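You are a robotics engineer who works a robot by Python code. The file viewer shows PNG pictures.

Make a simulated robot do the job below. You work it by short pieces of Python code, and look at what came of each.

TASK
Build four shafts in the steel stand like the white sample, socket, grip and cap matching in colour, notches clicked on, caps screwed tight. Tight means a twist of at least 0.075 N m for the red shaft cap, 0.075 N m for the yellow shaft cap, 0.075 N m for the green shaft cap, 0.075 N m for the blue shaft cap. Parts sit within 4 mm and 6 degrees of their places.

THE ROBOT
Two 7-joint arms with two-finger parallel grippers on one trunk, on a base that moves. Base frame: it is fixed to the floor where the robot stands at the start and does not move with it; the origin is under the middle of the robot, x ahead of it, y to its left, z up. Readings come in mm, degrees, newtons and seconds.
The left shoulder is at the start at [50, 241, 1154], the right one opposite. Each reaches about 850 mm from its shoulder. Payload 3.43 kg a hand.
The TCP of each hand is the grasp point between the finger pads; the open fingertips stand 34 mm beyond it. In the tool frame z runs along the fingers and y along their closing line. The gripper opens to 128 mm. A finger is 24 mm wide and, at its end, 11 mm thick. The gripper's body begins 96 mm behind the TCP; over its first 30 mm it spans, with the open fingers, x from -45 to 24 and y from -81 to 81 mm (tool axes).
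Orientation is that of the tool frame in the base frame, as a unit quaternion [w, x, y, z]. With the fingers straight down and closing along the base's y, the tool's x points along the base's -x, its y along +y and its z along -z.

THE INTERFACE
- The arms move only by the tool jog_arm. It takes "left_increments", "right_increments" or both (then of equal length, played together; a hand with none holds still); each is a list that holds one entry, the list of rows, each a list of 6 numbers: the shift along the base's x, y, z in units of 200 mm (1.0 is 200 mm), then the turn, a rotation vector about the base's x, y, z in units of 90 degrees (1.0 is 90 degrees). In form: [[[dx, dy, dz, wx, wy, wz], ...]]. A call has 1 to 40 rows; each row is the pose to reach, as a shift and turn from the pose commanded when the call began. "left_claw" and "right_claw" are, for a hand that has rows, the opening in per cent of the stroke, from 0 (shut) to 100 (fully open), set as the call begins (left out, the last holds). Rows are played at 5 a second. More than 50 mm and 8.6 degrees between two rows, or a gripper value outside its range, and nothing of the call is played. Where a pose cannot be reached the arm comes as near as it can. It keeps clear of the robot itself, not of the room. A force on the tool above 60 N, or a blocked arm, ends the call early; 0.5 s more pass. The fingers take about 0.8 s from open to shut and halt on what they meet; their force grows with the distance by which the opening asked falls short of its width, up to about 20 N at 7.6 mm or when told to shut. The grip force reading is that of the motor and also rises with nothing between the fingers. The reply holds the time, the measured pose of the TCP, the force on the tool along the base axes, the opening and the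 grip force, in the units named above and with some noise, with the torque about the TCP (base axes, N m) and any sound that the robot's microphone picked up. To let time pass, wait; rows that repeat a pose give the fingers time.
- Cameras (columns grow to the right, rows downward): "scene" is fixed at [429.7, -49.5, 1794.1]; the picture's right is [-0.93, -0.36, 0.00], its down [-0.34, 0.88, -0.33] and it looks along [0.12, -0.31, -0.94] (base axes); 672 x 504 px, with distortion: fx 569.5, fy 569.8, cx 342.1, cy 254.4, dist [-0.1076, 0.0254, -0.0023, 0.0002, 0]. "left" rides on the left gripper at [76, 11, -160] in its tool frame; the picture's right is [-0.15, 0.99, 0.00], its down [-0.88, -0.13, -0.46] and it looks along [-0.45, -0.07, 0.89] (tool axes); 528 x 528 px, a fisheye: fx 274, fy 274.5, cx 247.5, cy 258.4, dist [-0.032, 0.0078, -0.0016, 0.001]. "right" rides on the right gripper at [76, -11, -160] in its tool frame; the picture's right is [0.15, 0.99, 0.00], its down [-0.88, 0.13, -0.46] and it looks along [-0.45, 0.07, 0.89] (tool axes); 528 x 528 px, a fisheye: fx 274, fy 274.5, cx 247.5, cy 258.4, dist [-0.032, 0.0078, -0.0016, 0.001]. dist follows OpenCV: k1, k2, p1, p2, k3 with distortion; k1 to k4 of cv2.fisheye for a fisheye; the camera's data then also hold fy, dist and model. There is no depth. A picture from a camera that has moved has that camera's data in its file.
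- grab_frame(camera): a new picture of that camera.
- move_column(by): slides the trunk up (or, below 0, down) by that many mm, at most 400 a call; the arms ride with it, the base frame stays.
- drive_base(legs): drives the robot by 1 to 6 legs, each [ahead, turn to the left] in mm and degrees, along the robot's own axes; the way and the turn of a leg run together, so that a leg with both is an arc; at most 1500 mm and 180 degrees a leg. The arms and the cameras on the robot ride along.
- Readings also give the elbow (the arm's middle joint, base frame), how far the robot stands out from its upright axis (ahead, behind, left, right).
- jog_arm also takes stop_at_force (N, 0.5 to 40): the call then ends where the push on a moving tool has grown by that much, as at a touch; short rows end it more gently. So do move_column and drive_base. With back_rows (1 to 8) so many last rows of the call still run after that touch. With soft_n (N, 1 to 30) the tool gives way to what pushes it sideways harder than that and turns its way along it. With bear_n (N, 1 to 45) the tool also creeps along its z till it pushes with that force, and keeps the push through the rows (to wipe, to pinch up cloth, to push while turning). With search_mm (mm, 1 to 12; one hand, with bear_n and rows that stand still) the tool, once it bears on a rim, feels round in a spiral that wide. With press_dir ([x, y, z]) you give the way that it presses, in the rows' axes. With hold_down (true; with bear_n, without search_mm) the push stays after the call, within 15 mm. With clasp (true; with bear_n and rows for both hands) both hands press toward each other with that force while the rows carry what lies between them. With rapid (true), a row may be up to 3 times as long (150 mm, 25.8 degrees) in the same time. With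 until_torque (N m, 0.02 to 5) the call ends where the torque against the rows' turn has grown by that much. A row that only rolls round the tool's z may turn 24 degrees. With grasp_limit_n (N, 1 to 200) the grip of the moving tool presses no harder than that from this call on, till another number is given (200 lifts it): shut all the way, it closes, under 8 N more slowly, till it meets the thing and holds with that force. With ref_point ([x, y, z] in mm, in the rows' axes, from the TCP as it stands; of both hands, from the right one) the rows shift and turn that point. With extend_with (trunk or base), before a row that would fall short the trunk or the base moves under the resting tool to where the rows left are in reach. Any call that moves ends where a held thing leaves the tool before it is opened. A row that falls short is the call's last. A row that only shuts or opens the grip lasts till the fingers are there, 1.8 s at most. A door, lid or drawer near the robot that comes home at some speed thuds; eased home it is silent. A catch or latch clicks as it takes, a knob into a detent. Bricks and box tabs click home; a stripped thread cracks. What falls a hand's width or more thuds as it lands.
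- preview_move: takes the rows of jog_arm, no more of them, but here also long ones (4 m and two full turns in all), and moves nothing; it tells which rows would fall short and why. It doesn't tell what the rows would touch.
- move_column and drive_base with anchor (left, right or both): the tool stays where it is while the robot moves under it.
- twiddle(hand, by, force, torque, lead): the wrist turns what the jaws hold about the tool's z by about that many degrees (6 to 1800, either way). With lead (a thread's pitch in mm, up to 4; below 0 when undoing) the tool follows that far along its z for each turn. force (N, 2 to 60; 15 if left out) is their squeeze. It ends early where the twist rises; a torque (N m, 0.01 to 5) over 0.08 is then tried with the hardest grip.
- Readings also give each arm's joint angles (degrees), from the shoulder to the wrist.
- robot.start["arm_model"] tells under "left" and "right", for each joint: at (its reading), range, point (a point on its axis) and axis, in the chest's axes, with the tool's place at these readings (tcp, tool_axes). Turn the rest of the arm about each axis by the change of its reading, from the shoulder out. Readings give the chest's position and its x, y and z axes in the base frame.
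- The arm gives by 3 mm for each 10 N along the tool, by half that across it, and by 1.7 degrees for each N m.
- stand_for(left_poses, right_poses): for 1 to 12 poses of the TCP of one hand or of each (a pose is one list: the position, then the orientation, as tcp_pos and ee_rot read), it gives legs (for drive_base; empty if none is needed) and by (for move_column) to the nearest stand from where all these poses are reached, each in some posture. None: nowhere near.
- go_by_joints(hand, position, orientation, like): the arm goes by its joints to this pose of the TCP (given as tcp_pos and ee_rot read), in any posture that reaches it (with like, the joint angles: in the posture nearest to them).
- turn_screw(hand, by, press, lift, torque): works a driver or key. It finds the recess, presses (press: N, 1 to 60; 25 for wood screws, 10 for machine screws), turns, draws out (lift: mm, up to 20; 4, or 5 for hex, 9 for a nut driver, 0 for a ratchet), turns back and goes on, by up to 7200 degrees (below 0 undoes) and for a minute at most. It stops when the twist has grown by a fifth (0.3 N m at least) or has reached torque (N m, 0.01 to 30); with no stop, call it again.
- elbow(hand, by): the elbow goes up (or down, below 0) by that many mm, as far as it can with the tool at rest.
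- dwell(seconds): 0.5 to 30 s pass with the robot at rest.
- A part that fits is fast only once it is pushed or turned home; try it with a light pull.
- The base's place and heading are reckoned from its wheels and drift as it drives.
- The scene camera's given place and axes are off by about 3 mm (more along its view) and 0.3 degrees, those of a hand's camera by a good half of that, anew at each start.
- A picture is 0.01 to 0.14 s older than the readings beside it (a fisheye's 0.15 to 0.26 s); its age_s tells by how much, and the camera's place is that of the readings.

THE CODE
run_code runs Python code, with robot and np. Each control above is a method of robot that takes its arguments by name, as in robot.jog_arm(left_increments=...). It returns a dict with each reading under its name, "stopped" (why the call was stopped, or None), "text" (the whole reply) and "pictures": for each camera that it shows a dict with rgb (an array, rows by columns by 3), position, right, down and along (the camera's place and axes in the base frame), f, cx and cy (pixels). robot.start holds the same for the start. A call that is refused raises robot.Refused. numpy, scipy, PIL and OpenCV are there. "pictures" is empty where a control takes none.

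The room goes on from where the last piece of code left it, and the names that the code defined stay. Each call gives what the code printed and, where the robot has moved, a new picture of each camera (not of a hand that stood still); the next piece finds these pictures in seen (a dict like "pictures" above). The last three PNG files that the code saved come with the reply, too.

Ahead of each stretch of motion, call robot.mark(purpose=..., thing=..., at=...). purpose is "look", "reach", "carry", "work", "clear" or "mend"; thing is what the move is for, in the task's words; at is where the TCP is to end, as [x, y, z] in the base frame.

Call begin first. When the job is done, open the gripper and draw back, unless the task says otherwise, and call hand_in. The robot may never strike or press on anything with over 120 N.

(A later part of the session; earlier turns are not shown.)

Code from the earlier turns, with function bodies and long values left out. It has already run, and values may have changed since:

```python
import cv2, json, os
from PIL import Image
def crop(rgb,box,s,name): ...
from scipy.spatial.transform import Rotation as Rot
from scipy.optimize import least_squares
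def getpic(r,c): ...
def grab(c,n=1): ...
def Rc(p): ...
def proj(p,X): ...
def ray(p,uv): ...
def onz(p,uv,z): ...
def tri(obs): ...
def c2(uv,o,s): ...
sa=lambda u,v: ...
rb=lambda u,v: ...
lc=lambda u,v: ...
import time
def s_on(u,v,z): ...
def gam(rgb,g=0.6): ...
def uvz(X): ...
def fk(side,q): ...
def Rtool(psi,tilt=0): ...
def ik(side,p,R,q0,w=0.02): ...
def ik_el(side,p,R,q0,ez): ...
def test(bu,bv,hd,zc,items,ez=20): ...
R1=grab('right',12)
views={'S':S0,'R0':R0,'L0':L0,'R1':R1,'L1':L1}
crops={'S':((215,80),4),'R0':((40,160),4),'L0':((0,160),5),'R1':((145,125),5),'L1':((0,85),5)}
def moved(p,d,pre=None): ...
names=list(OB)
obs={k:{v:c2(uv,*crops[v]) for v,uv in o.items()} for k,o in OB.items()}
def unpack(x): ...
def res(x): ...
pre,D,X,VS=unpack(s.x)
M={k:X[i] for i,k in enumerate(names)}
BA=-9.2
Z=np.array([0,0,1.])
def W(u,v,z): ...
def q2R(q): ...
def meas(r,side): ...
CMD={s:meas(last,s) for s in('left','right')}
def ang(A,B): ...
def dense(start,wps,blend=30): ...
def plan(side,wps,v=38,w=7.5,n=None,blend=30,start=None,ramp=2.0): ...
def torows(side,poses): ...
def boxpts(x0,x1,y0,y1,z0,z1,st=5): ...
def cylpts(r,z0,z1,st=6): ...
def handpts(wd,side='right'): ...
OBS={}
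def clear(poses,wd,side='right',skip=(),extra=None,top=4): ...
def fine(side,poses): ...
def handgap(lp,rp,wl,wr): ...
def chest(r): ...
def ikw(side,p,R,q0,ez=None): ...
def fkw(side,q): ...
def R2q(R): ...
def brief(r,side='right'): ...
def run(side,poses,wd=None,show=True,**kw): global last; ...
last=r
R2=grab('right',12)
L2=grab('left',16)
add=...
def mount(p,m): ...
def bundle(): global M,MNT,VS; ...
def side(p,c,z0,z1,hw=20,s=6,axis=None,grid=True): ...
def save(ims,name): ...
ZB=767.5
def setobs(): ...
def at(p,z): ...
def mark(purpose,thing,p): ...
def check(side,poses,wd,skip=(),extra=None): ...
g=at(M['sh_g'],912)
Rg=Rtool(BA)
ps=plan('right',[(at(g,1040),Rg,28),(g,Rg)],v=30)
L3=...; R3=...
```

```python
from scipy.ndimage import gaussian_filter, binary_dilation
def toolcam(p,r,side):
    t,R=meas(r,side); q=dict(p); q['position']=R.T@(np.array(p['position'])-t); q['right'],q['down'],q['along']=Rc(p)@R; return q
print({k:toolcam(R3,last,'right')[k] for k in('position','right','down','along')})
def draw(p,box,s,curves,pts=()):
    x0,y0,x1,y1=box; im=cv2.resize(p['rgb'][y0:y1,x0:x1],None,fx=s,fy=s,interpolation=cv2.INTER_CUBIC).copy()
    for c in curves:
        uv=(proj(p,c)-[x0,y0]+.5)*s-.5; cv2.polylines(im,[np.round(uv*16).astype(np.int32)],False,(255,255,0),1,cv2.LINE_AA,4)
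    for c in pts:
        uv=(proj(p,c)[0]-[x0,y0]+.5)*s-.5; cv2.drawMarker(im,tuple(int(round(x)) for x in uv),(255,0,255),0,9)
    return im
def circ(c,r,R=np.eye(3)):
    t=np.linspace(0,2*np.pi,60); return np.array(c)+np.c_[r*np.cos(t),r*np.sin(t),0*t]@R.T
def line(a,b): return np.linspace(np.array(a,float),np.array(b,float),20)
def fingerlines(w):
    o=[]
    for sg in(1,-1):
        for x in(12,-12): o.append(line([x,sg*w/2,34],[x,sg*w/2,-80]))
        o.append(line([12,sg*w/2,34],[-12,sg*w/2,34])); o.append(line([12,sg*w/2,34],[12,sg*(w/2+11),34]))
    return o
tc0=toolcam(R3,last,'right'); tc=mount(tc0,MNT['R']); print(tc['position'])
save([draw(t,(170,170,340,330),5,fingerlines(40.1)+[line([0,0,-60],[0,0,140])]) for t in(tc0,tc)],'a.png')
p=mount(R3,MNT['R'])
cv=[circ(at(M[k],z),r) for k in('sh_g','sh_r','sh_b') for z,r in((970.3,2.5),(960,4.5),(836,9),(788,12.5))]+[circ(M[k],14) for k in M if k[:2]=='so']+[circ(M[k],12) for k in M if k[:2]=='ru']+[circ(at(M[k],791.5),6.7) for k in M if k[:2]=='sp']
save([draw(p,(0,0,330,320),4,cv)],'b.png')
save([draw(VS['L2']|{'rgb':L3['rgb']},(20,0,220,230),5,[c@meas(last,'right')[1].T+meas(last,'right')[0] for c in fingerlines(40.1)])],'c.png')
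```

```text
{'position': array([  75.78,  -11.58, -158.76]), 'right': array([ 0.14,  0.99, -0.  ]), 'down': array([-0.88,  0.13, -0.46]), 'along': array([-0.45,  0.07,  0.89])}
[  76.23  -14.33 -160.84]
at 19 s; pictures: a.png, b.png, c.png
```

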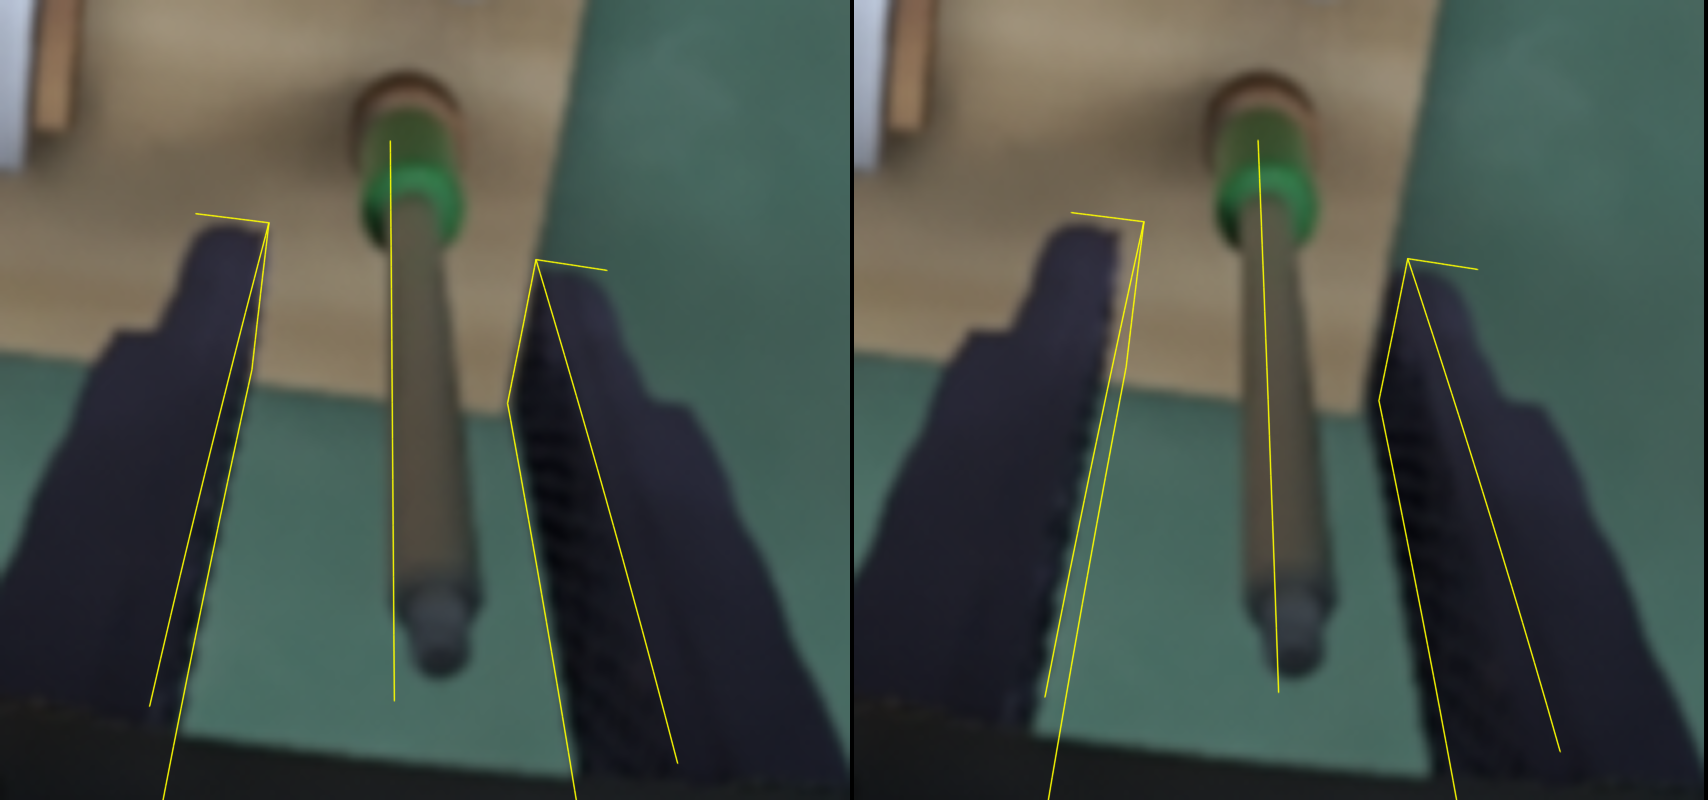

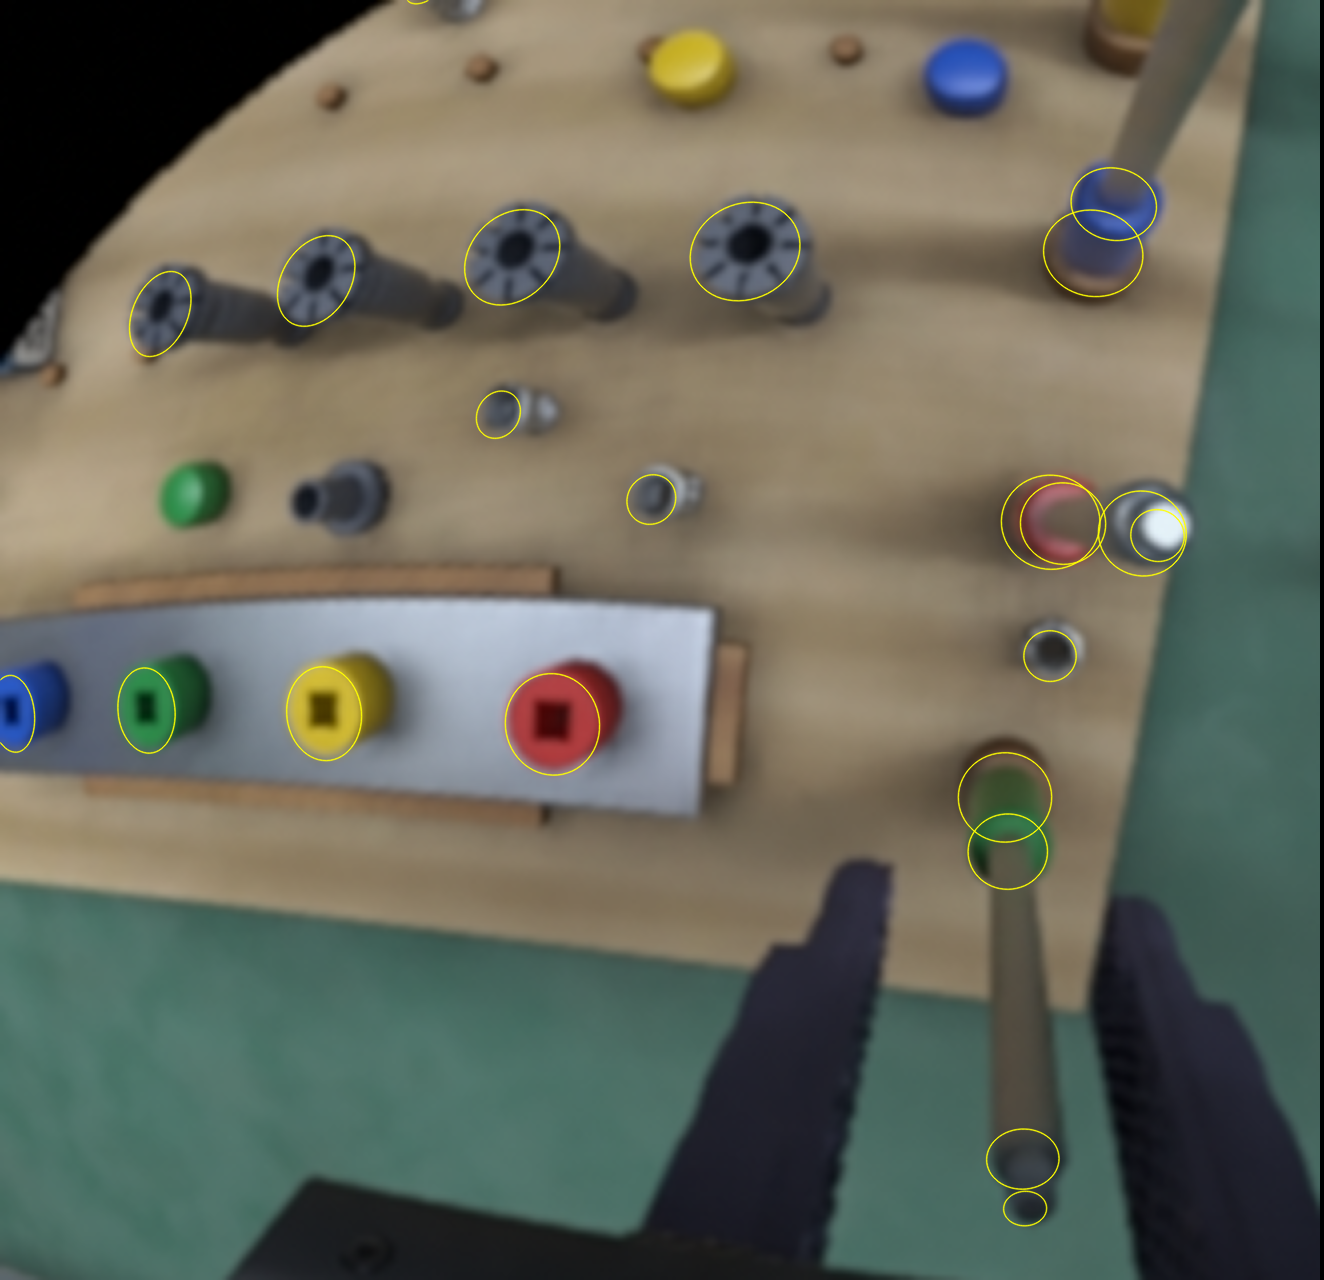

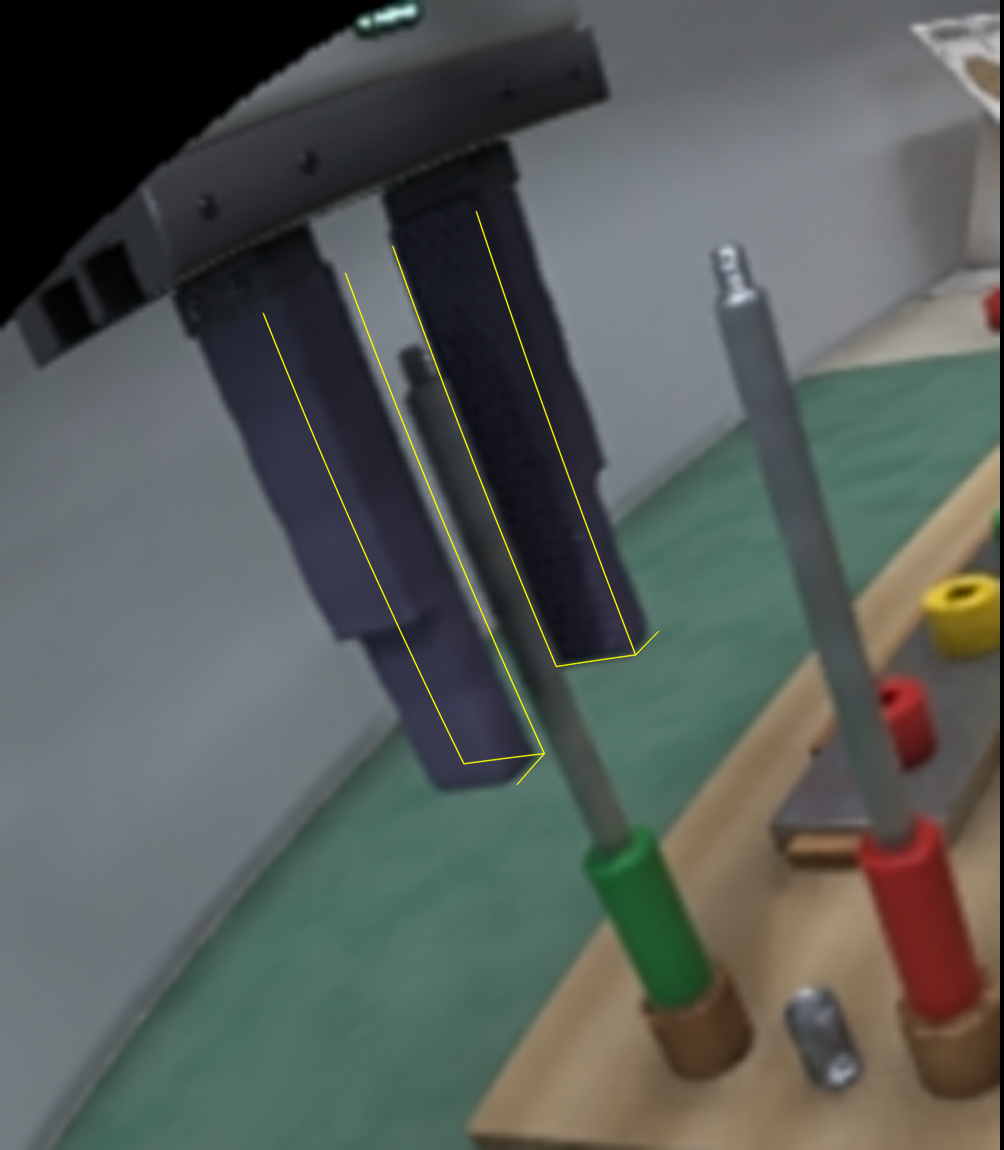

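```python
SS=4
_rt={}
def raytab(p):
    key=p['model']
    if key not in _rt:
        h,w=p['rgb'].shape[:2]; xs=(np.arange(w*SS)+.5)/SS-.5; ys=(np.arange(h*SS)+.5)/SS-.5
        g=np.stack(np.meshgrid(xs,ys),-1).reshape(-1,2)
        q=dict(p,right=[1,0,0],down=[0,1,0],along=[0,0,1]); _rt[key]=ray(q,g).reshape(h*SS,w*SS,3).astype(np.float32)
    return _rt[key]
DIM=dict(so_r=14.,so_h=20.,so_s=10.8,ru_h=68.,ru_cr=12.,ru_ch=7.,ru_br=8.5,ru_nr=6.5,ru_nz=18.,ru_er=7.5,ru_eh=4.,ru_ir=5.,
 no_h=30.5,no_fr=11.5,no_fh=7.,no_r=6.3,no_ir=4.9,sp_h=24.,sp_r=6.7,sp_ir=5.,cap_r=10.8,cap_h=16.,cap_d=1.5,
 gr_r=9.,gr_h=48.,rod_r=4.5,rod_z=171.5,st_r=2.7,tip=182.5,sq=10.,sq_h=20.,ho_r=12.5,ho_h=20.5,pg_r=3.8,pg_h=6.)
def model(kind,D):
    # segments (r0,z0,r1,z1,label); z=0 is the part's bottom (socket, holder: top; shaft: the grip's bottom)
    d=type('d',(),D)
    if kind=='so': return [(d.so_r,-d.so_h,d.so_r,0,'side'),('sqtop',d.so_r,d.so_s,0)]
    if kind=='ru': h=d.ru_h; return [(d.ru_er,0,d.ru_er,d.ru_eh,'e'),(d.ru_er,d.ru_eh,d.ru_nr,d.ru_eh,'e'),(d.ru_nr,0,d.ru_nr,d.ru_nz,'b'),(d.ru_nr,d.ru_nz-2,d.ru_br,d.ru_nz+2,'b'),(d.ru_br,d.ru_nz+2,d.ru_br,h-d.ru_ch,'b'),(d.ru_cr,h-d.ru_ch,d.ru_cr,h,'c'),(d.ru_cr,h,d.ru_ir,h,'top'),(d.ru_ir,h,0,h,'hole')]
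    if kind=='no': h=d.no_h; return [(d.no_fr,0,d.no_fr,d.no_fh,'f'),(d.no_fr,d.no_fh,d.no_r,d.no_fh,'ft'),(d.no_r,d.no_fh,d.no_r,h,'s'),(d.no_r,h,d.no_ir,h,'top'),(d.no_ir,h,0,h,'hole')]
    if kind=='sp': h=d.sp_h; return [(d.sp_r,0,d.sp_r,h,'s'),(d.sp_r,h,d.sp_ir,h,'top'),(d.sp_ir,h,0,h,'hole')]
    if kind=='cap': return [(d.cap_r,0,d.cap_r,d.cap_h,'s'),(d.cap_r,d.cap_h,d.cap_r-3,d.cap_h+d.cap_d,'ch'),(d.cap_r-3,d.cap_h+d.cap_d,0,d.cap_h+d.cap_d,'top')]
    if kind=='pg': return [(d.pg_r,0,d.pg_r,d.pg_h,'s'),(d.pg_r,d.pg_h,0,d.pg_h,'top')]
    if kind=='ho': return [(d.ho_r,-d.ho_h,d.ho_r,0,'hs'),(d.ho_r,0,0,0,'ht')]
    sh=[(d.gr_r,0,d.gr_r,d.gr_h,'g'),(d.gr_r,d.gr_h,0,d.gr_h,'gt'),(d.rod_r,d.gr_h,d.rod_r,d.rod_z-1,'rod'),(d.rod_r,d.rod_z-1,d.st_r,d.rod_z+1,'shd'),(d.st_r,d.rod_z,d.st_r,d.tip,'st'),(d.st_r,d.tip,0,d.tip,'tip')]
    if kind=='sh': return sh
    if kind=='shq': return sh+[('box',d.sq,-d.sq_h,0)]
    if kind=='shh': return sh+model('ho',D)
def cast(segs,o,dv):
    n=len(dv); T=np.full(n,np.inf,np.float32); Lb=np.full(n,-1,np.int16); labs=[]
    def li(l):
        if l not in labs: labs.append(l)
        return labs.index(l)
    dx,dy,dz=dv[:,0],dv[:,1],dv[:,2]; A0=dx*dx+dy*dy; B0=o[0]*dx+o[1]*dy; C0=o[0]**2+o[1]**2
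    def put(t,m,l):
        m=m&(t<T)&(t>0); T[m]=t[m]; Lb[m]=li(l)
    with np.errstate(all='ignore'):
        for sg in segs:
            if sg[0]=='sqtop':
                t=(sg[3]-o[2])/dz; x=o[0]+t*dx; y=o[1]+t*dy; ins=(abs(x)<sg[2]/2)&(abs(y)<sg[2]/2)
                put(t,(x*x+y*y<sg[1]**2)&~ins,'top'); put(t,ins,'hole')
            elif sg[0]=='box':
                h=sg[1]/2
                for ax in(0,1):
                    for s_ in(1,-1):
                        t=(s_*h-o[ax])/dv[:,ax]; z=o[2]+t*dz; put(t,(abs(o[1-ax]+t*dv[:,1-ax])<h)&(z>sg[2])&(z<sg[3]),'q%d%d'%(ax,s_))
            elif sg[1]==sg[3]:
                t=(sg[1]-o[2])/dz; r2=(o[0]+t*dx)**2+(o[1]+t*dy)**2; put(t,(r2<=max(sg[0],sg[2])**2)&(r2>=min(sg[0],sg[2])**2),sg[4])
            else:
                r0,z0,r1,z1,l=sg; k=(r1-r0)/(z1-z0); ro=r0+k*(o[2]-z0)
                A=A0-k*k*dz*dz; B=B0-k*ro*dz; C=C0-ro*ro; q=np.sqrt(B*B-A*C)
                for t in((-B-q)/A,(-B+q)/A) if k else((-B-q)/A,):
                    z=o[2]+t*dz; put(t,(z>=min(z0,z1))&(z<=max(z0,z1)),l)
    return T,Lb,labs
def psf(p): return p.get('sig',{'fisheye':1.1,'radial':.6}[p['model']])
def roi_of(p,segs,R,t,zr=None,pad=7):
    P=[]
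    for sg in segs:
        if sg[0]=='sqtop': continue
        for r,z in(((sg[1]*.72,sg[2]),(sg[1]*.72,sg[3])) if sg[0]=='box' else((sg[0],sg[1]),(sg[2],sg[3]))):
            if zr: z=np.clip(z,*zr)
            P.append(circ([0,0,z],r)[::4])
    uv=proj(p,np.vstack(P)@R.T+t); h,w=p['rgb'].shape[:2]
    return (int(max(0,uv[:,0].min()-pad)),int(max(0,uv[:,1].min()-pad)),int(min(w,uv[:,0].max()+pad+1)),int(min(h,uv[:,1].max()+pad+1)))
def feats(p,segs,R,t,roi,bg=None):
    x0,y0,x1,y1=roi; H,Wd=y1-y0,x1-x0
    dv=(raytab(p)[y0*SS:y1*SS,x0*SS:x1*SS].reshape(-1,3)@(Rc(p)@R)); o=R.T@(np.array(p['position'])-t)
    T,Lb,labs=cast(segs,o,dv); hit=Lb>=0; X=o+np.where(hit,T,0)[:,None]*dv
    f=o[:2]/(np.linalg.norm(o[:2])+1e-9); rr=np.hypot(X[:,0],X[:,1])+1e-9; s_=(X[:,0]*f[1]-X[:,1]*f[0]); c_=(X[:,0]*f[0]+X[:,1]*f[1])
    F=[]
    dn=lambda a:cv2.GaussianBlur(cv2.resize(a.reshape(H*SS,Wd*SS).astype(np.float32),(Wd,H),interpolation=cv2.INTER_AREA),(0,0),psf(p),borderType=cv2.BORDER_REPLICATE)
    pen=[]
    for i,l in enumerate(labs):
        m=(Lb==i); F.append(dn(m)); pen.append(1e-3)
        if l in('hole','tip') or m.sum()<SS*SS*6: F+= [np.zeros((H,Wd),np.float32)]*3; pen+=[1]*3; continue
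        if l in('top','gt','ft','ht'): F+=[dn(m*s_/12),dn(m*c_/12),np.zeros((H,Wd),np.float32)]; pen+=[2,2,1]
        elif l[0]=='q': F+=[dn(m*(X[:,2]+10)/10),np.zeros((H,Wd),np.float32),np.zeros((H,Wd),np.float32)]; pen+=[.5,1,1]
        else: zz=X[m,2]; F+=[dn(m*s_/rr),dn(m*((s_/rr)**2-.33)),dn(m*(X[:,2]-zz.mean())/(zz.std()+1)/2)]; pen+=[.7,1.5,.7]
    cov=dn(hit); yy,xx=np.mgrid[-1:1:H*1j,-1:1:Wd*1j]
    if bg is None:
        for b,w in((1,1e-3),(xx,.1),(yy,.1),(xx*xx,.3),(xx*yy,.3),(yy*yy,.3)): F.append((1-cov)*b); pen.append(w)
    else:
        B=bg[y0:y1,x0:x1]/128.
        for j in range(3): F.append((1-cov)*B[...,j]); pen.append(1e-2)
        for b in(1,xx,yy): F.append((1-cov)*b); pen.append(.3)
    zmap=np.where(hit,X[:,2],np.nan).reshape(H*SS,Wd*SS)[SS//2::SS,SS//2::SS]
    return np.stack(F,-1),np.array(pen),cov,zmap
def vignette(p):
    h,w=p['rgb'].shape[:2]; yy,xx=np.mgrid[:h,:w]
    return (np.hypot(xx-p['cx'],yy-p['cy'])<283) if p['model']=='fisheye' else np.ones((h,w),bool)
class Fit:
    # items: list of dict(p,kind,pose=f(x)->(R,t),zr,mask,bg); dims: names fitted after the pose parameters
    def __init__(s,items,x0,steps,dims=(),prior=None,band=3):
        s.items=items; s.n=len(x0); s.dims=list(dims); s.x=np.r_[x0,[DIM[k] for k in dims]]; s.x0=s.x.copy(); s.steps=np.r_[steps,[.25]*len(dims)]; s.band=band
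        s.prior=np.r_[prior if prior is not None else [50]*s.n,[2.]*len(dims)]
    def D(s,x): return dict(DIM,**dict(zip(s.dims,x[s.n:])))
    def segs(s,it,x): return it['kind'](s.D(x)) if callable(it['kind']) else model(it['kind'],s.D(x))
    def prep(s):
        for it in s.items:
            p=it['p']; R,t=it['pose'](s.x); sg=s.segs(it,s.x); it['roi']=roi=roi_of(p,sg,R,t,it.get('zr')); x0,y0,x1,y1=roi
            F,pen,cov,zm=feats(p,sg,R,t,roi,it.get('bg')); core=~np.isnan(zm)
            if it.get('zr'): core&=(zm>=it['zr'][0]-.01)&(zm<=it['zr'][1]+.01)
            m=binary_dilation(core,iterations=it.get('band',s.band),structure=np.ones((3,3))); m&=vignette(p)[y0:y1,x0:x1]
            if it.get('mask') is not None: m&=~it['mask'][y0:y1,x0:x1]
            it['m']=m; it['I']=p.get('avg',p['rgb'].astype(float))[y0:y1,x0:x1][m]; it['w']=np.ones(m.sum())
    def r1(s,it,x,full=False):
        R,t=it['pose'](x); F,pen,cov,zm=feats(it['p'],s.segs(it,x),R,t,it['roi'],it.get('bg')); A=F[it['m']].astype(float); w=it['w'][:,None]
        c=np.linalg.solve((A*w).T@(A*w)+np.diag(pen**2),(A*w).T@(it['I']*w))
        return F@c if full else (A@c-it['I'])
    def solve(s,iters=7):
        for k in range(iters):
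            if k in(0,2,4): s.prep()
            Hs=np.diag(1/s.prior**2); g=(s.x-s.x0)/s.prior**2; s.rms=[]
            for it in s.items:
                if it['m'].sum()<20: continue
                e=np.linalg.norm(s.r1(it,s.x),axis=1); sc=max(6,1.5*np.median(e))*(2.5 if k<2 else 1.5); it['w']=1/np.sqrt(1+(e/sc)**2)
                w=it['w'][:,None]; r0=(s.r1(it,s.x)*w).ravel(); sig=np.sqrt(np.mean(r0**2))*4+1e-6; s.rms.append(round(sig/4,1)); J=[]
                for j in range(len(s.x)):
                    if j<s.n and 'idx' in it and j not in it['idx']: J.append(r0*0); continue
                    d=np.zeros(len(s.x)); d[j]=s.steps[j]; J.append(((s.r1(it,s.x+d)-s.r1(it,s.x-d))*w).ravel()/(2*s.steps[j]))
                J=np.array(J).T/sig; Hs=Hs+J.T@J; g=g+J.T@r0/sig
            dx=-np.linalg.solve(Hs,g); dx=np.clip(dx*1.2,-6*s.steps,6*s.steps); s.x=s.x+dx
            if k>=3 and np.all(abs(dx)<.06*s.steps): break
        s.sd=np.sqrt(np.diag(np.linalg.inv(Hs))); return s.x
    def pics(s,k=5):
        out=[]
        for it in s.items:
            x0,y0,x1,y1=it['roi']; a=it['p']['rgb'][y0:y1,x0:x1]; b=np.where(it['m'][...,None],np.clip(s.r1(it,s.x,True),0,255),a*.5).astype(np.uint8)
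            e=np.clip(128+3*(b.astype(float)-a)*it['m'][...,None],0,255).astype(np.uint8)
            out.append(cv2.resize(np.vstack([a,b,e]) if a.shape[0]<a.shape[1]*1.7 else np.hstack([a,b,e]),None,fx=k,fy=k,interpolation=cv2.INTER_CUBIC))
        return out
RB=Rot.from_euler('z',BA,degrees=True).as_matrix()
def cam(p,sig): q=dict(p); q['sig']=sig; return q
R3c=cam(mount(R3,MNT['R']),1.1)
def shiftitem(p,kind,t0,i,**kw):
    d=t0-p['position']; d/=np.linalg.norm(d); e1=np.cross(d,[0,1,0.]); e1/=np.linalg.norm(e1); e2=np.cross(d,e1)
    return dict(p=p,kind=kind,pose=lambda x:(RB,t0+x[2*i]*e1+x[2*i+1]*e2),idx=(2*i,2*i+1),**kw)
t=time.time()
its=[shiftitem(p,'so',M[k],i) for i,(p,k) in enumerate([(R3c,'so_r'),(R3c,'so_y'),(R3c,'so_g'),(cam(VS['L2'],.6),'so_y'),(cam(VS['L1'],.6),'so_g'),(VS['S'],'so_y')])]
f=Fit(its,np.zeros(12),[.25]*12,['so_r','so_h','so_s']); print(f.solve(),f.sd,f.rms,time.time()-t); save(f.pics(),'a.png')
```

```text
[-0.98 -0.34 -1.22 -0.26 -0.96 -0.28  0.5  -0.19  0.75  0.39  0.58 -0.3  13.6  20.96 10.29] [0.03 0.04 0.04 0.05 0.05 0.06 0.12 0.09 0.07 0.07 0.08 0.09 0.03 0.1  0.06] [np.float64(3.0), np.float64(3.7), np.float64(2.2), np.float64(4.9), np.float64(2.7), np.float64(5.3)] 13.29836916923523
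at 19 s; pictures: a.png
```

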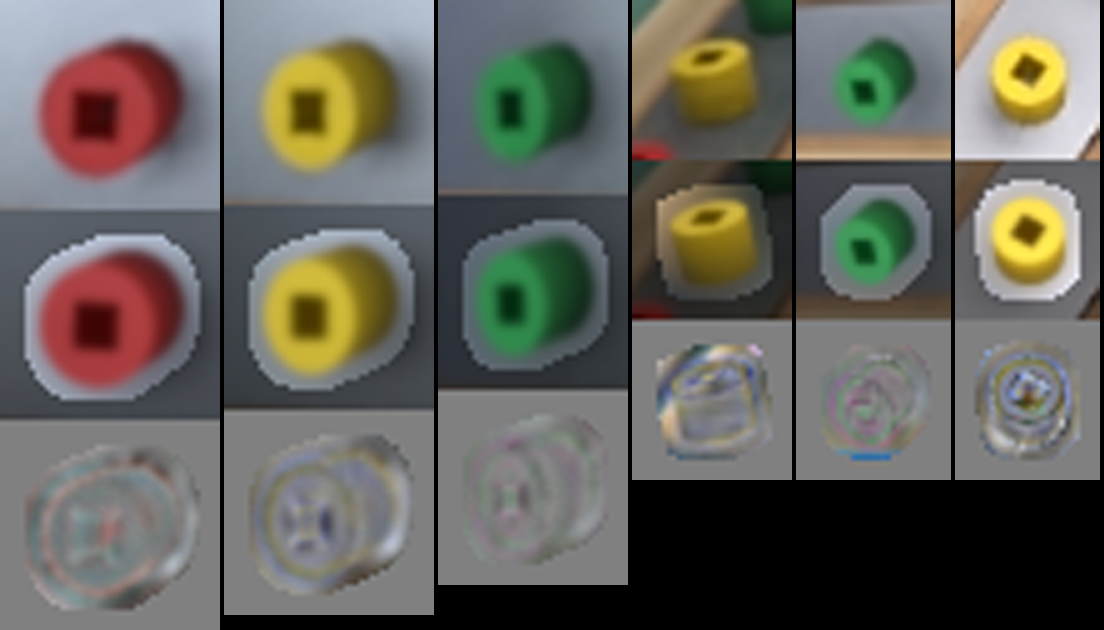

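```python
DIM.update(so_r=13.6,so_h=21.,so_s=10.3)
views['R3']=R3; VS['R3']=R3c
SIG={'S':.55,'R':1.1,'L':.6}
vis={'S':'so_b so_g so_y so_r ru0 ru1 ru2 ru3 noA noB noC noD cap_y cap_b cap_g cap_r pg0 pg2 pg3 pg4 pg7 spB spC spD gr_g gr_r gr_b gr_y',
'R0':'cap_y cap_b cap_g ru0 ru1 ru2 ru3 noA pg0 pg2 pg3 gr_y gr_b',
'L0':'cap_y cap_g so_b so_g so_y ru0 ru3 pg0 pg2 pg3 spC',
'R1':'cap_y cap_b cap_g cap_r so_b so_g so_y so_r ru0 ru1 noA noB pg0 pg2 pg3 pg4 gr_y',
'L1':'cap_y cap_b cap_g cap_r so_b so_g ru0 ru1 ru2 ru3 noB noC noD pg0 pg2 pg3 pg4 pg7 spC gr_b gr_r',
'R2':'so_b so_g so_y so_r ru0 ru1 ru2 ru3 noA noB noC noD cap_y cap_b cap_g cap_r pg0 pg2 pg3 pg4 pg7 spB spC spD gr_g gr_r gr_b gr_y',
'L2':'so_b so_g so_y cap_y cap_b cap_r noB pg0 pg2 pg3 spC spD gr_g gr_r gr_b',
'R3':'so_g so_y so_r cap_g cap_b cap_y noB ru1 ru2 ru3 pg0 pg2 pg3 spB spC spD gr_g gr_b'}
def kindof(k): return {'so':'so','ru':'ru','no':'no','ca':'cap','pg':'pg','sp':'sp','gr':'shh'}[k[:2]]
B={}  # base reference points of the models
for k in set(' '.join(vis.values()).split()):
    B[k]=at(M['sh_'+k[-1]],788) if k[:2]=='gr' else (M[k].copy() if k[:2]=='so' else at(M[k],ZB))
REFZ={'so':-5,'ru':55,'no':15,'cap':10,'pg':4,'sp':12,'shh':20}
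DK={'so':[],'ru':['ru_h','ru_cr','ru_ch','ru_br','ru_nr','ru_er','ru_ir'],'no':['no_h','no_fr','no_fh','no_r','no_ir'],'cap':['cap_r','cap_h'],'pg':['pg_r','pg_h'],'sp':['sp_h','sp_r'],'shh':['gr_r','gr_h','rod_r','ho_r','ho_h']}
def fit2(p,k,iters=6,mask=None):
    kd=kindof(k); it=shiftitem(p,kd,B[k],0,zr=(-30,60) if kd=='shh' else None,mask=mask,band=2 if kd=='pg' else 3)
    st=.25*np.linalg.norm(B[k]-p['position'])/p['f']; f=Fit([it],np.zeros(2),[st,st],prior=[3,3]); f.solve(iters)
    return it['pose'](f.x)[1],f
t=time.time(); PO={}
for v in vis:
    for k in vis[v].split():
        X,f=fit2(cam(VS[v],SIG[v[0]]),k); PO[v,k]=X
print(time.time()-t)
for kd,sel in {'ru':[('R3','ru3'),('R3','ru2'),('R3','ru1'),('L1','ru2'),('L1','ru0'),('S','ru0')],'no':[('R3','noB'),('L2','noB'),('L1','noB'),('L1','noC'),('S','noC')],'cap':[('R3','cap_b'),('R3','cap_g'),('L2','cap_b'),('L1','cap_b')],'pg':[('L2','pg0'),('L2','pg2'),('R3','pg0')],'sp':[('L2','spD'),('L2','spC'),('R3','spD')],'shh':[('L2','gr_g'),('L2','gr_r'),('R3','gr_g')]}.items():
    its=[shiftitem(cam(VS[v],SIG[v[0]]),kd,PO[v,k],i,zr=(-30,60) if kd=='shh' else None) for i,(v,k) in enumerate(sel)]
    f=Fit(its,np.zeros(2*len(sel)),[.25]*2*len(sel),DK[kd]); f.solve(5); print(kd,dict(zip(f.dims,f.x[f.n:].round(2).tolist())),np.array(f.rms),time.time()-t); DIM.update(f.D(f.x))
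    if kd in('ru','no','shh'): save(f.pics(4),kd+'.png')
```

```text
32.666735887527466
ru {'ru_h': 68.63, 'ru_cr': 12.17, 'ru_ch': 8.22, 'ru_br': 8.63, 'ru_nr': 3.21, 'ru_er': 8.1, 'ru_ir': 4.86} [4.6 4.3 4.8 5.5 4.5 5.3] 40.49977493286133
no {'no_h': 31.07, 'no_fr': 11.78, 'no_fh': 8.08, 'no_r': 6.48, 'no_ir': 5.15} [2.3 7.2 3.9 2.9 4. ] 43.69298696517944
cap {'cap_r': 10.73, 'cap_h': 15.66} [5.6 3.7 5.  4. ] 45.4071102142334
pg {'pg_r': 4.42, 'pg_h': 6.57} [5.9 2.2 2.8] 45.79606246948242
sp {'sp_h': 23.59, 'sp_r': 7.33} [ 6.8 10.7  5.1] 46.434067249298096
shh {'gr_r': 9.16, 'gr_h': 46.58, 'rod_r': 4.74, 'ho_r': 12.75, 'ho_h': 22.54} [5.1 4.2 3.3] 52.060823917388916
at 19 s; pictures: ru.png, no.png, shh.png
```

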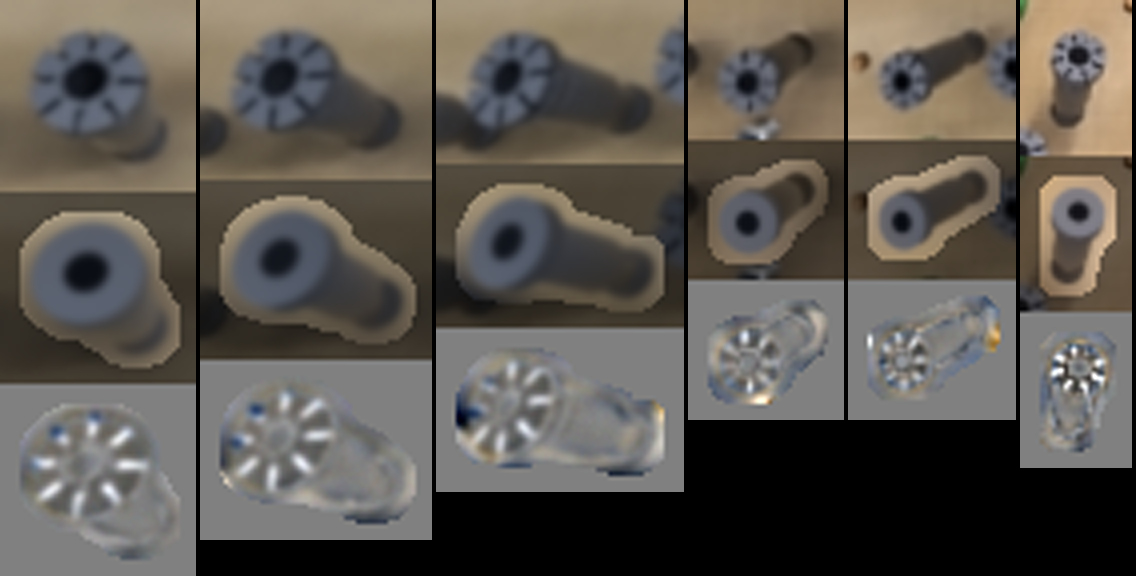

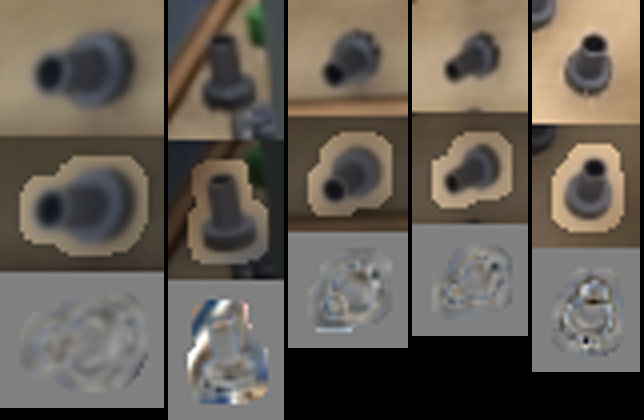

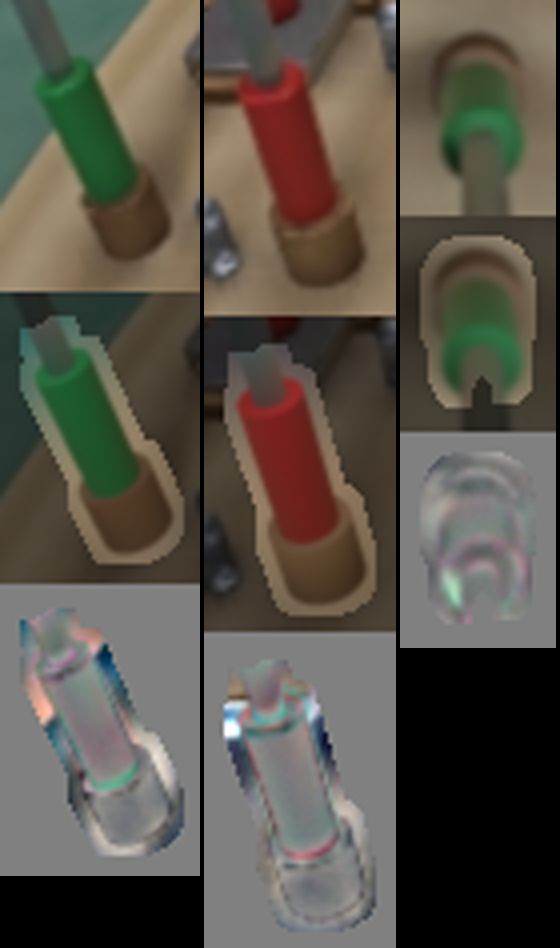

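```python
DIM.update(ru_nr=6.3,ru_er=7.8)
def ref(k): return np.array([0,0,REFZ[kindof(k)]])
def remeasure():
    O={}
    for v in vis:
        for k in vis[v].split():
            p=cam(VS[v],SIG[v[0]]); X,f=fit2(p,k); O[v,k]=proj(p,X+ref(k))[0]
    return O
def bundle2(O):
    global VS,B,M
    vn=list(vis); nv=len(vn); ks=sorted(B); cl=[k for k in names if k[:2] in('c_','lb','sh') or k=='sample']
    P0=np.array([B[k]+ref(k) for k in ks]+[M[k] for k in cl]); idx={};OO={};SG={}
    for v in vn:
        l=[(i,O[v,k],{'sp':.6,'pg':.3,'gr':.3}.get(k[:2],.18)) for i,k in enumerate(ks) if (v,k) in O]+[(len(ks)+i,obs[k][v],.45) for i,k in enumerate(cl) if v in obs[k]]
        idx[v]=[a[0] for a in l]; OO[v]=np.array([a[1] for a in l]); SG[v]=np.array([a[2] for a in l])[:,None]
    def unpack(x):
        pre=x[:3]; mn={'R':x[3:9],'L':x[9:15],'S':np.zeros(6)}; D=x[15:15+6*nv].reshape(-1,6); X=x[15+6*nv:].reshape(-1,3)
        return pre,mn,D,X,{v:moved(mount(views[v],mn[v[0]]),D[i],pre if v in('S','R0','L0') else None) for i,v in enumerate(vn)}
    sg=np.array([[3,3,8,.3,.3,.3]]+[[1.5,1.5,1.5,.2,.2,.2]]*(nv-1))
    grp=[[i for i,k in enumerate(ks) if k[:2]==g] for g in('so','ru','no','ca','pg','sp','gr')]
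    def res(x):
        pre,mn,D,X,vs=unpack(x)
        return np.concatenate([((proj(vs[v],X[idx[v]])-OO[v])/SG[v]).ravel() for v in vn]+[(D/sg).ravel(),x[3:15]/np.array([1.,1.,1.2,.17,.17,.17]*2)]+[(X[g,2]-X[g,2].mean())/.08 for g in grp])
    s=least_squares(res,np.r_[np.zeros(15+6*nv),P0.ravel()],loss='soft_l1')
    pre,mn,D,X,VS=unpack(s.x); print(pre,mn); print(dict(zip(vn,D.round(2).tolist())))
    print({v:round(float(np.sqrt(np.mean((proj(VS[v],X[idx[v]])-OO[v])**2))),2) for v in vn})
    for i,k in enumerate(ks): B[k]=X[i]-ref(k)
    for i,k in enumerate(cl): M[k]=X[len(ks)+i]
    return mn
obs['sh_r']['R3']=c2((707,207),(150,90),5); obs['sh_g']['R3']=c2((540,1053),(150,90),5)
O=remeasure(); MN2=bundle2(O)
for k in sorted(B): print(k,B[k].round(1),uvz(B[k]).round(1))
for k in M:
    if k[:2] in('sh','sa','c_','lb'): print(k,M[k].round(1),uvz(M[k]).round(1))
print(VS['R3']['position']-R3['position'],np.degrees(Rot.from_matrix(Rc(VS['R3']).T@Rc(R3)).as_rotvec()))
```

```text
[0.42 1.65 0.48] {'R': array([-1.16,  0.34, -0.74,  0.04, -0.03,  0.02]), 'L': array([ 0.65,  0.09,  0.35, -0.07,  0.08, -0.  ]), 'S': array([0., 0., 0., 0., 0., 0.])}
{'S': [-1.44, -0.97, -6.63, -0.08, -0.01, 0.14], 'R0': [0.66, -0.39, 0.46, 0.11, 0.16, -0.1], 'L0': [-0.29, 0.67, 0.25, 0.06, 0.08, -0.05], 'R1': [0.27, 0.16, 0.27, -0.1, -0.04, 0.1], 'L1': [0.33, 0.75, -1.14, -0.09, -0.1, 0.06], 'R2': [-0.56, -0.52, 0.1, 0.02, 0.05, -0.1], 'L2': [0.06, 0.56, -0.38, 0.09, 0.11, -0.07], 'R3': [-0.13, -1.05, 0.42, -0.06, -0.07, 0.05]}
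{'S': 0.23, 'R0': 0.2, 'L0': 0.3, 'R1': 0.22, 'L1': 0.11, 'R2': 0.2, 'L2': 0.24, 'R3': 0.27}
cap_b [ 455.8 -255.5  768.2] [ 490.8 -179.3  768.2]
cap_g [ 542.7 -502.1  768.2] [ 616.  -408.9  768.2]
cap_r [ 581.8 -691.3  768.2] [ 684.9 -589.4  768.2]
cap_y [ 444.4 -329.5  768.3] [ 491.4 -254.2  768.3]
gr_b [ 512.6 -223.1  790.7] [ 541.7 -138.3  790.7]
gr_g [ 660.9 -246.8  790.7] [ 691.8 -137.9  790.7]
gr_r [ 586.9 -234.8  790.7] [ 616.9 -138.   790.7]
gr_y [ 438.  -211.5  790.7] [ 466.2 -138.7  790.7]
noA [ 375.1 -663.2  767.8] [ 476.3 -594.7  767.8]
noB [ 558.4 -440.3  767.8] [ 621.6 -345.3  767.8]
noC [ 506.3 -637.7  767.8] [ 601.8 -548.5  767.8]
noD [ 545.3 -663.   767.8] [ 644.3 -567.2  767.8]
pg0 [ 441.2 -287.9  768.4] [ 481.6 -213.6  768.4]
pg2 [ 424.2 -396.6  768.4] [ 482.1 -323.6  768.4]
pg3 [ 415.6 -451.3  768.4] [ 482.4 -379.   768.4]
pg4 [ 484.6 -527.9  768.4] [ 562.7 -443.6  768.4]
pg7 [ 460.1 -681.6  768.4] [ 563.1 -599.2  768.4]
ru0 [ 494.6 -463.4  767.4] [ 562.3 -378.3  767.4]
ru1 [ 503.2 -408.9  767.3] [ 562.1 -323.1  767.3]
ru2 [ 511.9 -354.7  767.4] [ 562.  -268.3  767.4]
ru3 [ 520.5 -300.4  767.4] [ 561.8 -213.3  767.4]
so_b [ 596.2 -588.5  800.7] [ 682.6 -485.7  800.7]
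so_g [ 608.1 -514.6  800.7] [ 682.5 -410.7  800.7]
so_r [ 631.6 -366.3  800.7] [ 682.  -260.6  800.7]
so_y [ 619.8 -440.4  800.7] [ 682.3 -335.7  800.7]
spB [ 543.7 -378.1  767.1] [ 597.2 -286.3  767.1]
spC [ 575.  -336.1  767.1] [ 621.3 -239.8  767.1]
spD [ 621.3 -234.5  767.1] [ 650.7 -132.1  767.1]
c_nl [ 399.4 -169.6  765.8] [ 421.4 -103.6  765.8]
c_nr [ 315.2 -703.   766.6] [ 423.5 -643.5  766.6]
c_fr [ 649.8 -756.   768. ] [ 762.3 -642.4  768. ]
c_fl [ 734.1 -223.1  767.5] [ 760.3 -102.8  767.5]
sh_y [ 438.5 -211.1  970.3] [ 466.6 -138.3  970.3]
sh_b [ 512.5 -223.   970.2] [ 541.6 -138.2  970.2]
sh_r [ 586.4 -234.5  970.6] [ 616.4 -137.8  970.6]
sh_g [ 660.2 -246.5  970.1] [ 691.1 -137.7  970.1]
sample [ 427.5 -604.4  990.6] [ 518.6 -528.3  990.6]
lb0 [ 351.9 -501.8  768. ] [ 427.6 -439.1  768. ]
lb1 [ 372.5 -372.3  768.7] [ 427.2 -308.   768.7]
lb2 [ 390.3 -375.   768.7] [ 445.2 -307.8  768.7]
lb3 [ 370.1 -504.4  768.9] [ 446.  -438.7  768.9]
[-0.18 -2.21  1.23] [-0.08 -0.03  0.02]
at 19 s; pictures: none, as the robot has not moved
```

```python
BA=-9.05; ZB=767.7
a=np.radians(BA); U=np.array([np.cos(a),np.sin(a),0]); V=np.array([-np.sin(a),np.cos(a),0]); RB=Rot.from_euler('z',BA,degrees=True).as_matrix()
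B['spA']=at(M['spA']+[-0.5,2,0],ZB)
for k in B:
    if k in M: M[k]=at(B[k],M[k][2])
setobs()
az,tl=np.radians(8.3),np.radians(27.18)
_r=np.array([np.sin(az),np.cos(az),0]); _a=np.array([-np.sin(tl)*np.cos(az),np.sin(tl)*np.sin(az),np.cos(tl)])
TC={'p':np.array([76,-10.9,-159.7]),'R':np.array([_r,np.cross(_a,_r),_a])}; print(TC['R'],Rc(tc0))
def toolview(p): q=dict(p); q['position']=TC['p']; q['right'],q['down'],q['along']=TC['R']; q['sig']=1.1; return q
def tool_of(p):
    R=Rc(p).T@TC['R']; return np.array(p['position'])-R@TC['p'],R
t,R=tool_of(VS['R3']); print(t,t-last['right_tcp_pos'],t-CMD['right'][0],np.degrees(Rot.from_matrix(R@CMD['right'][1].T).as_rotvec()))
print('rod in tool',R.T@(B['gr_g']-t),R.T@(M['sh_g']-t))
save([draw(toolview(R3),(170,170,340,330),6,fingerlines(40.1)+[line([0,0,-60],[0,0,140])])],'a.png')
```

```text
[[ 0.14  0.99  0.  ]
 [-0.88  0.13 -0.46]
 [-0.45  0.07  0.89]] [[ 0.14  0.99 -0.  ]
 [-0.88  0.13 -0.46]
 [-0.45  0.07  0.89]]
[ 662.89 -251.19  912.83] [-0.21 -2.89  0.23] [ 1.87 -3.45  0.83] [ 0.12 -0.07  0.36]
rod in tool [  2.76   3.79 122.14] [  3.3    4.4  -57.28]
at 19 s; pictures: a.png
```

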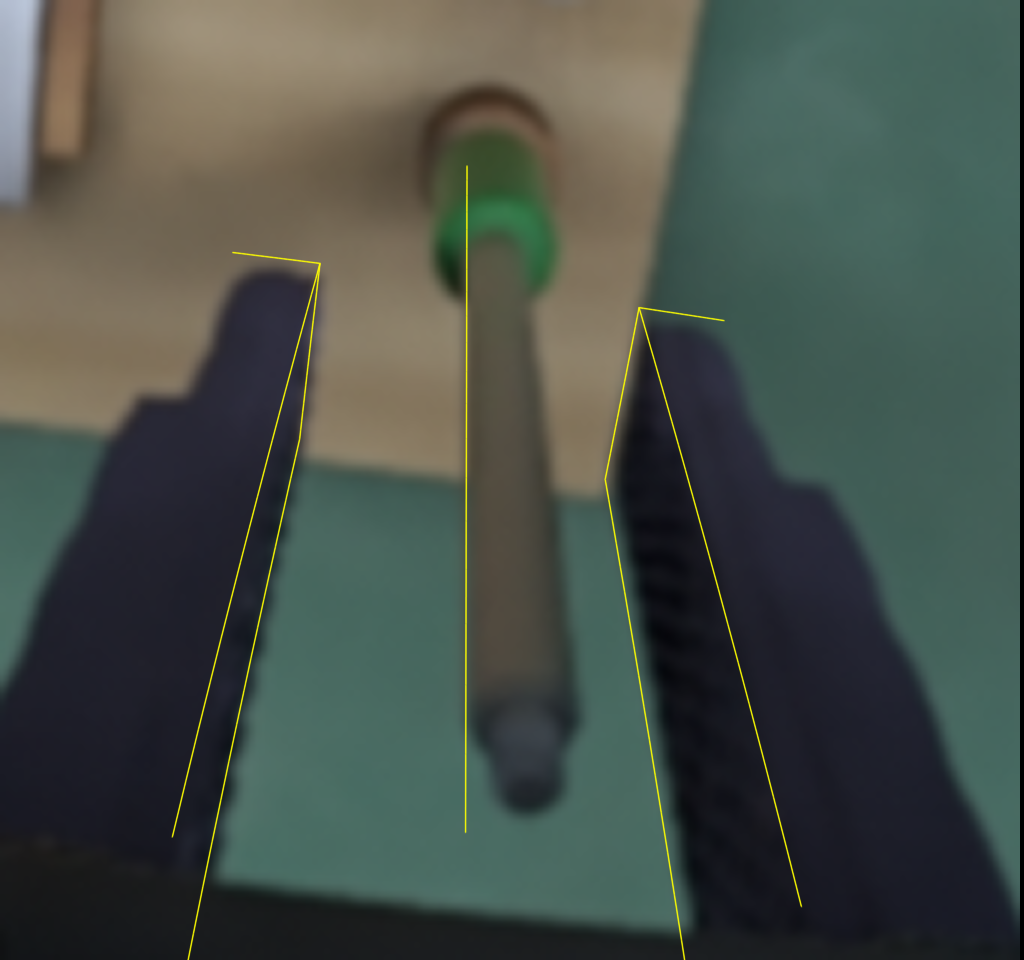

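```python
from scipy.ndimage import map_coordinates
def edgepts(p,X,rng=4):
    uv=proj(p,X); tg=np.gradient(uv,axis=0); tg/=np.linalg.norm(tg,axis=1)[:,None]; n=np.c_[-tg[:,1],tg[:,0]]
    s=np.arange(-rng,rng+.01,.1); I=p.get('avg',p['rgb'].astype(float)); out=[]
    for u,nn in zip(uv,n):
        P=u+s[:,None]*nn; v=np.stack([map_coordinates(I[...,c],[P[:,1],P[:,0]],order=3,mode='nearest') for c in range(3)],1)
        g=np.linalg.norm(np.gradient(v,axis=0),axis=1); i=g.argmax(); m=(g>.5*g[i])&(abs(s-s[i])<2.5); out.append(u+nn*(s[m]*g[m]).sum()/g[m].sum())
    return np.array(out),n
segsF=[]
for p,w in((R3,40.1),(R2,128.2),(R1,128.2)):
    for sg in(1,-1):
        segsF.append((p,w,sg,'far',lambda w,sg,hw,zt:np.linspace([-hw,sg*w/2,28],[-hw,sg*w/2,-30],12)))
        if sg==1 or w>100: segsF.append((p,w,sg,'tip',lambda w,sg,hw,zt:np.linspace([-8,sg*w/2,zt],[8,sg*w/2,zt],5)))
ED=[edgepts(toolview(p),fn(w,sg,12,34)) for p,w,sg,nm,fn in segsF]
def resF(x,pr=False):
    out=[]
    for (p,w,sg,nm,fn),(e,n) in zip(segsF,ED):
        q=moved(toolview(p),x[:6]); d=((proj(q,fn(w+x[6],sg,12+x[7],34+x[8]))-e)*n).sum(1); out.append(d/.3)
        if pr: print(w,sg,nm,d.round(1))
    return np.r_[np.concatenate(out),x/np.array([1.2,1.2,1.2,.17,.17,.17,1,.3,1])]
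s=least_squares(resF,np.zeros(9),loss='soft_l1'); print(s.x); resF(s.x,True)
q=moved(toolview(R3),s.x[:6]); print(q['position'])
save([draw(q,(170,170,340,330),5,fingerlines(40.1+s.x[6])),draw(moved(toolview(R2),s.x[:6]),(60,190,200,330),6,fingerlines(128.2+s.x[6]))],'a.png')
```

```text
[ 1.77 -1.92 -1.16 -0.22 -0.06 -0.16  1.17  0.06  1.18]
40.1 1 far [ 0.1  0.   0.3  0.2  0.4  0.3  0.2  0.2  0.3  0.4  0.1 -0.1]
40.1 1 tip [0.5 0.4 0.5 0.5 0.5]
40.1 -1 far [-0.1  0.1  0.1 -0.2  0.3  0.1 -0.3  0.3 -0.  -0.   0.3 -0.6]
128.2 1 far [ 0.1  0.1  0.  -0.  -0.1 -0.  -0.1 -0.1 -0.  -0.2 -0.1 -0.1]
128.2 1 tip [-0.3 -0.1 -0.   0.1  0.3]
128.2 -1 far [-0.  -0.1  0.1  0.  -0.   0.   0.   0.2 -0.1 -0.1  0.1 -0.1]
128.2 -1 tip [-0.  -0.1 -0.1 -0.1  0.3]
128.2 1 far [-2.3  0.1  0.1  0.  -0.1  0.1  0.  -0.1 -0.  -0.2 -0.1  0.1]
128.2 1 tip [-0.  -0.3 -0.1 -0.  -0.1]
128.2 -1 far [-0.1 -0.1 -0.  -0.1 -0.  -0.1 -0.1  0.1 -0.2  0.1  0.3 -0. ]
128.2 -1 tip [-0.1 -0.  -0.   0.1  0.4]
[  77.77  -12.82 -160.86]
at 19 s; pictures: a.png
```

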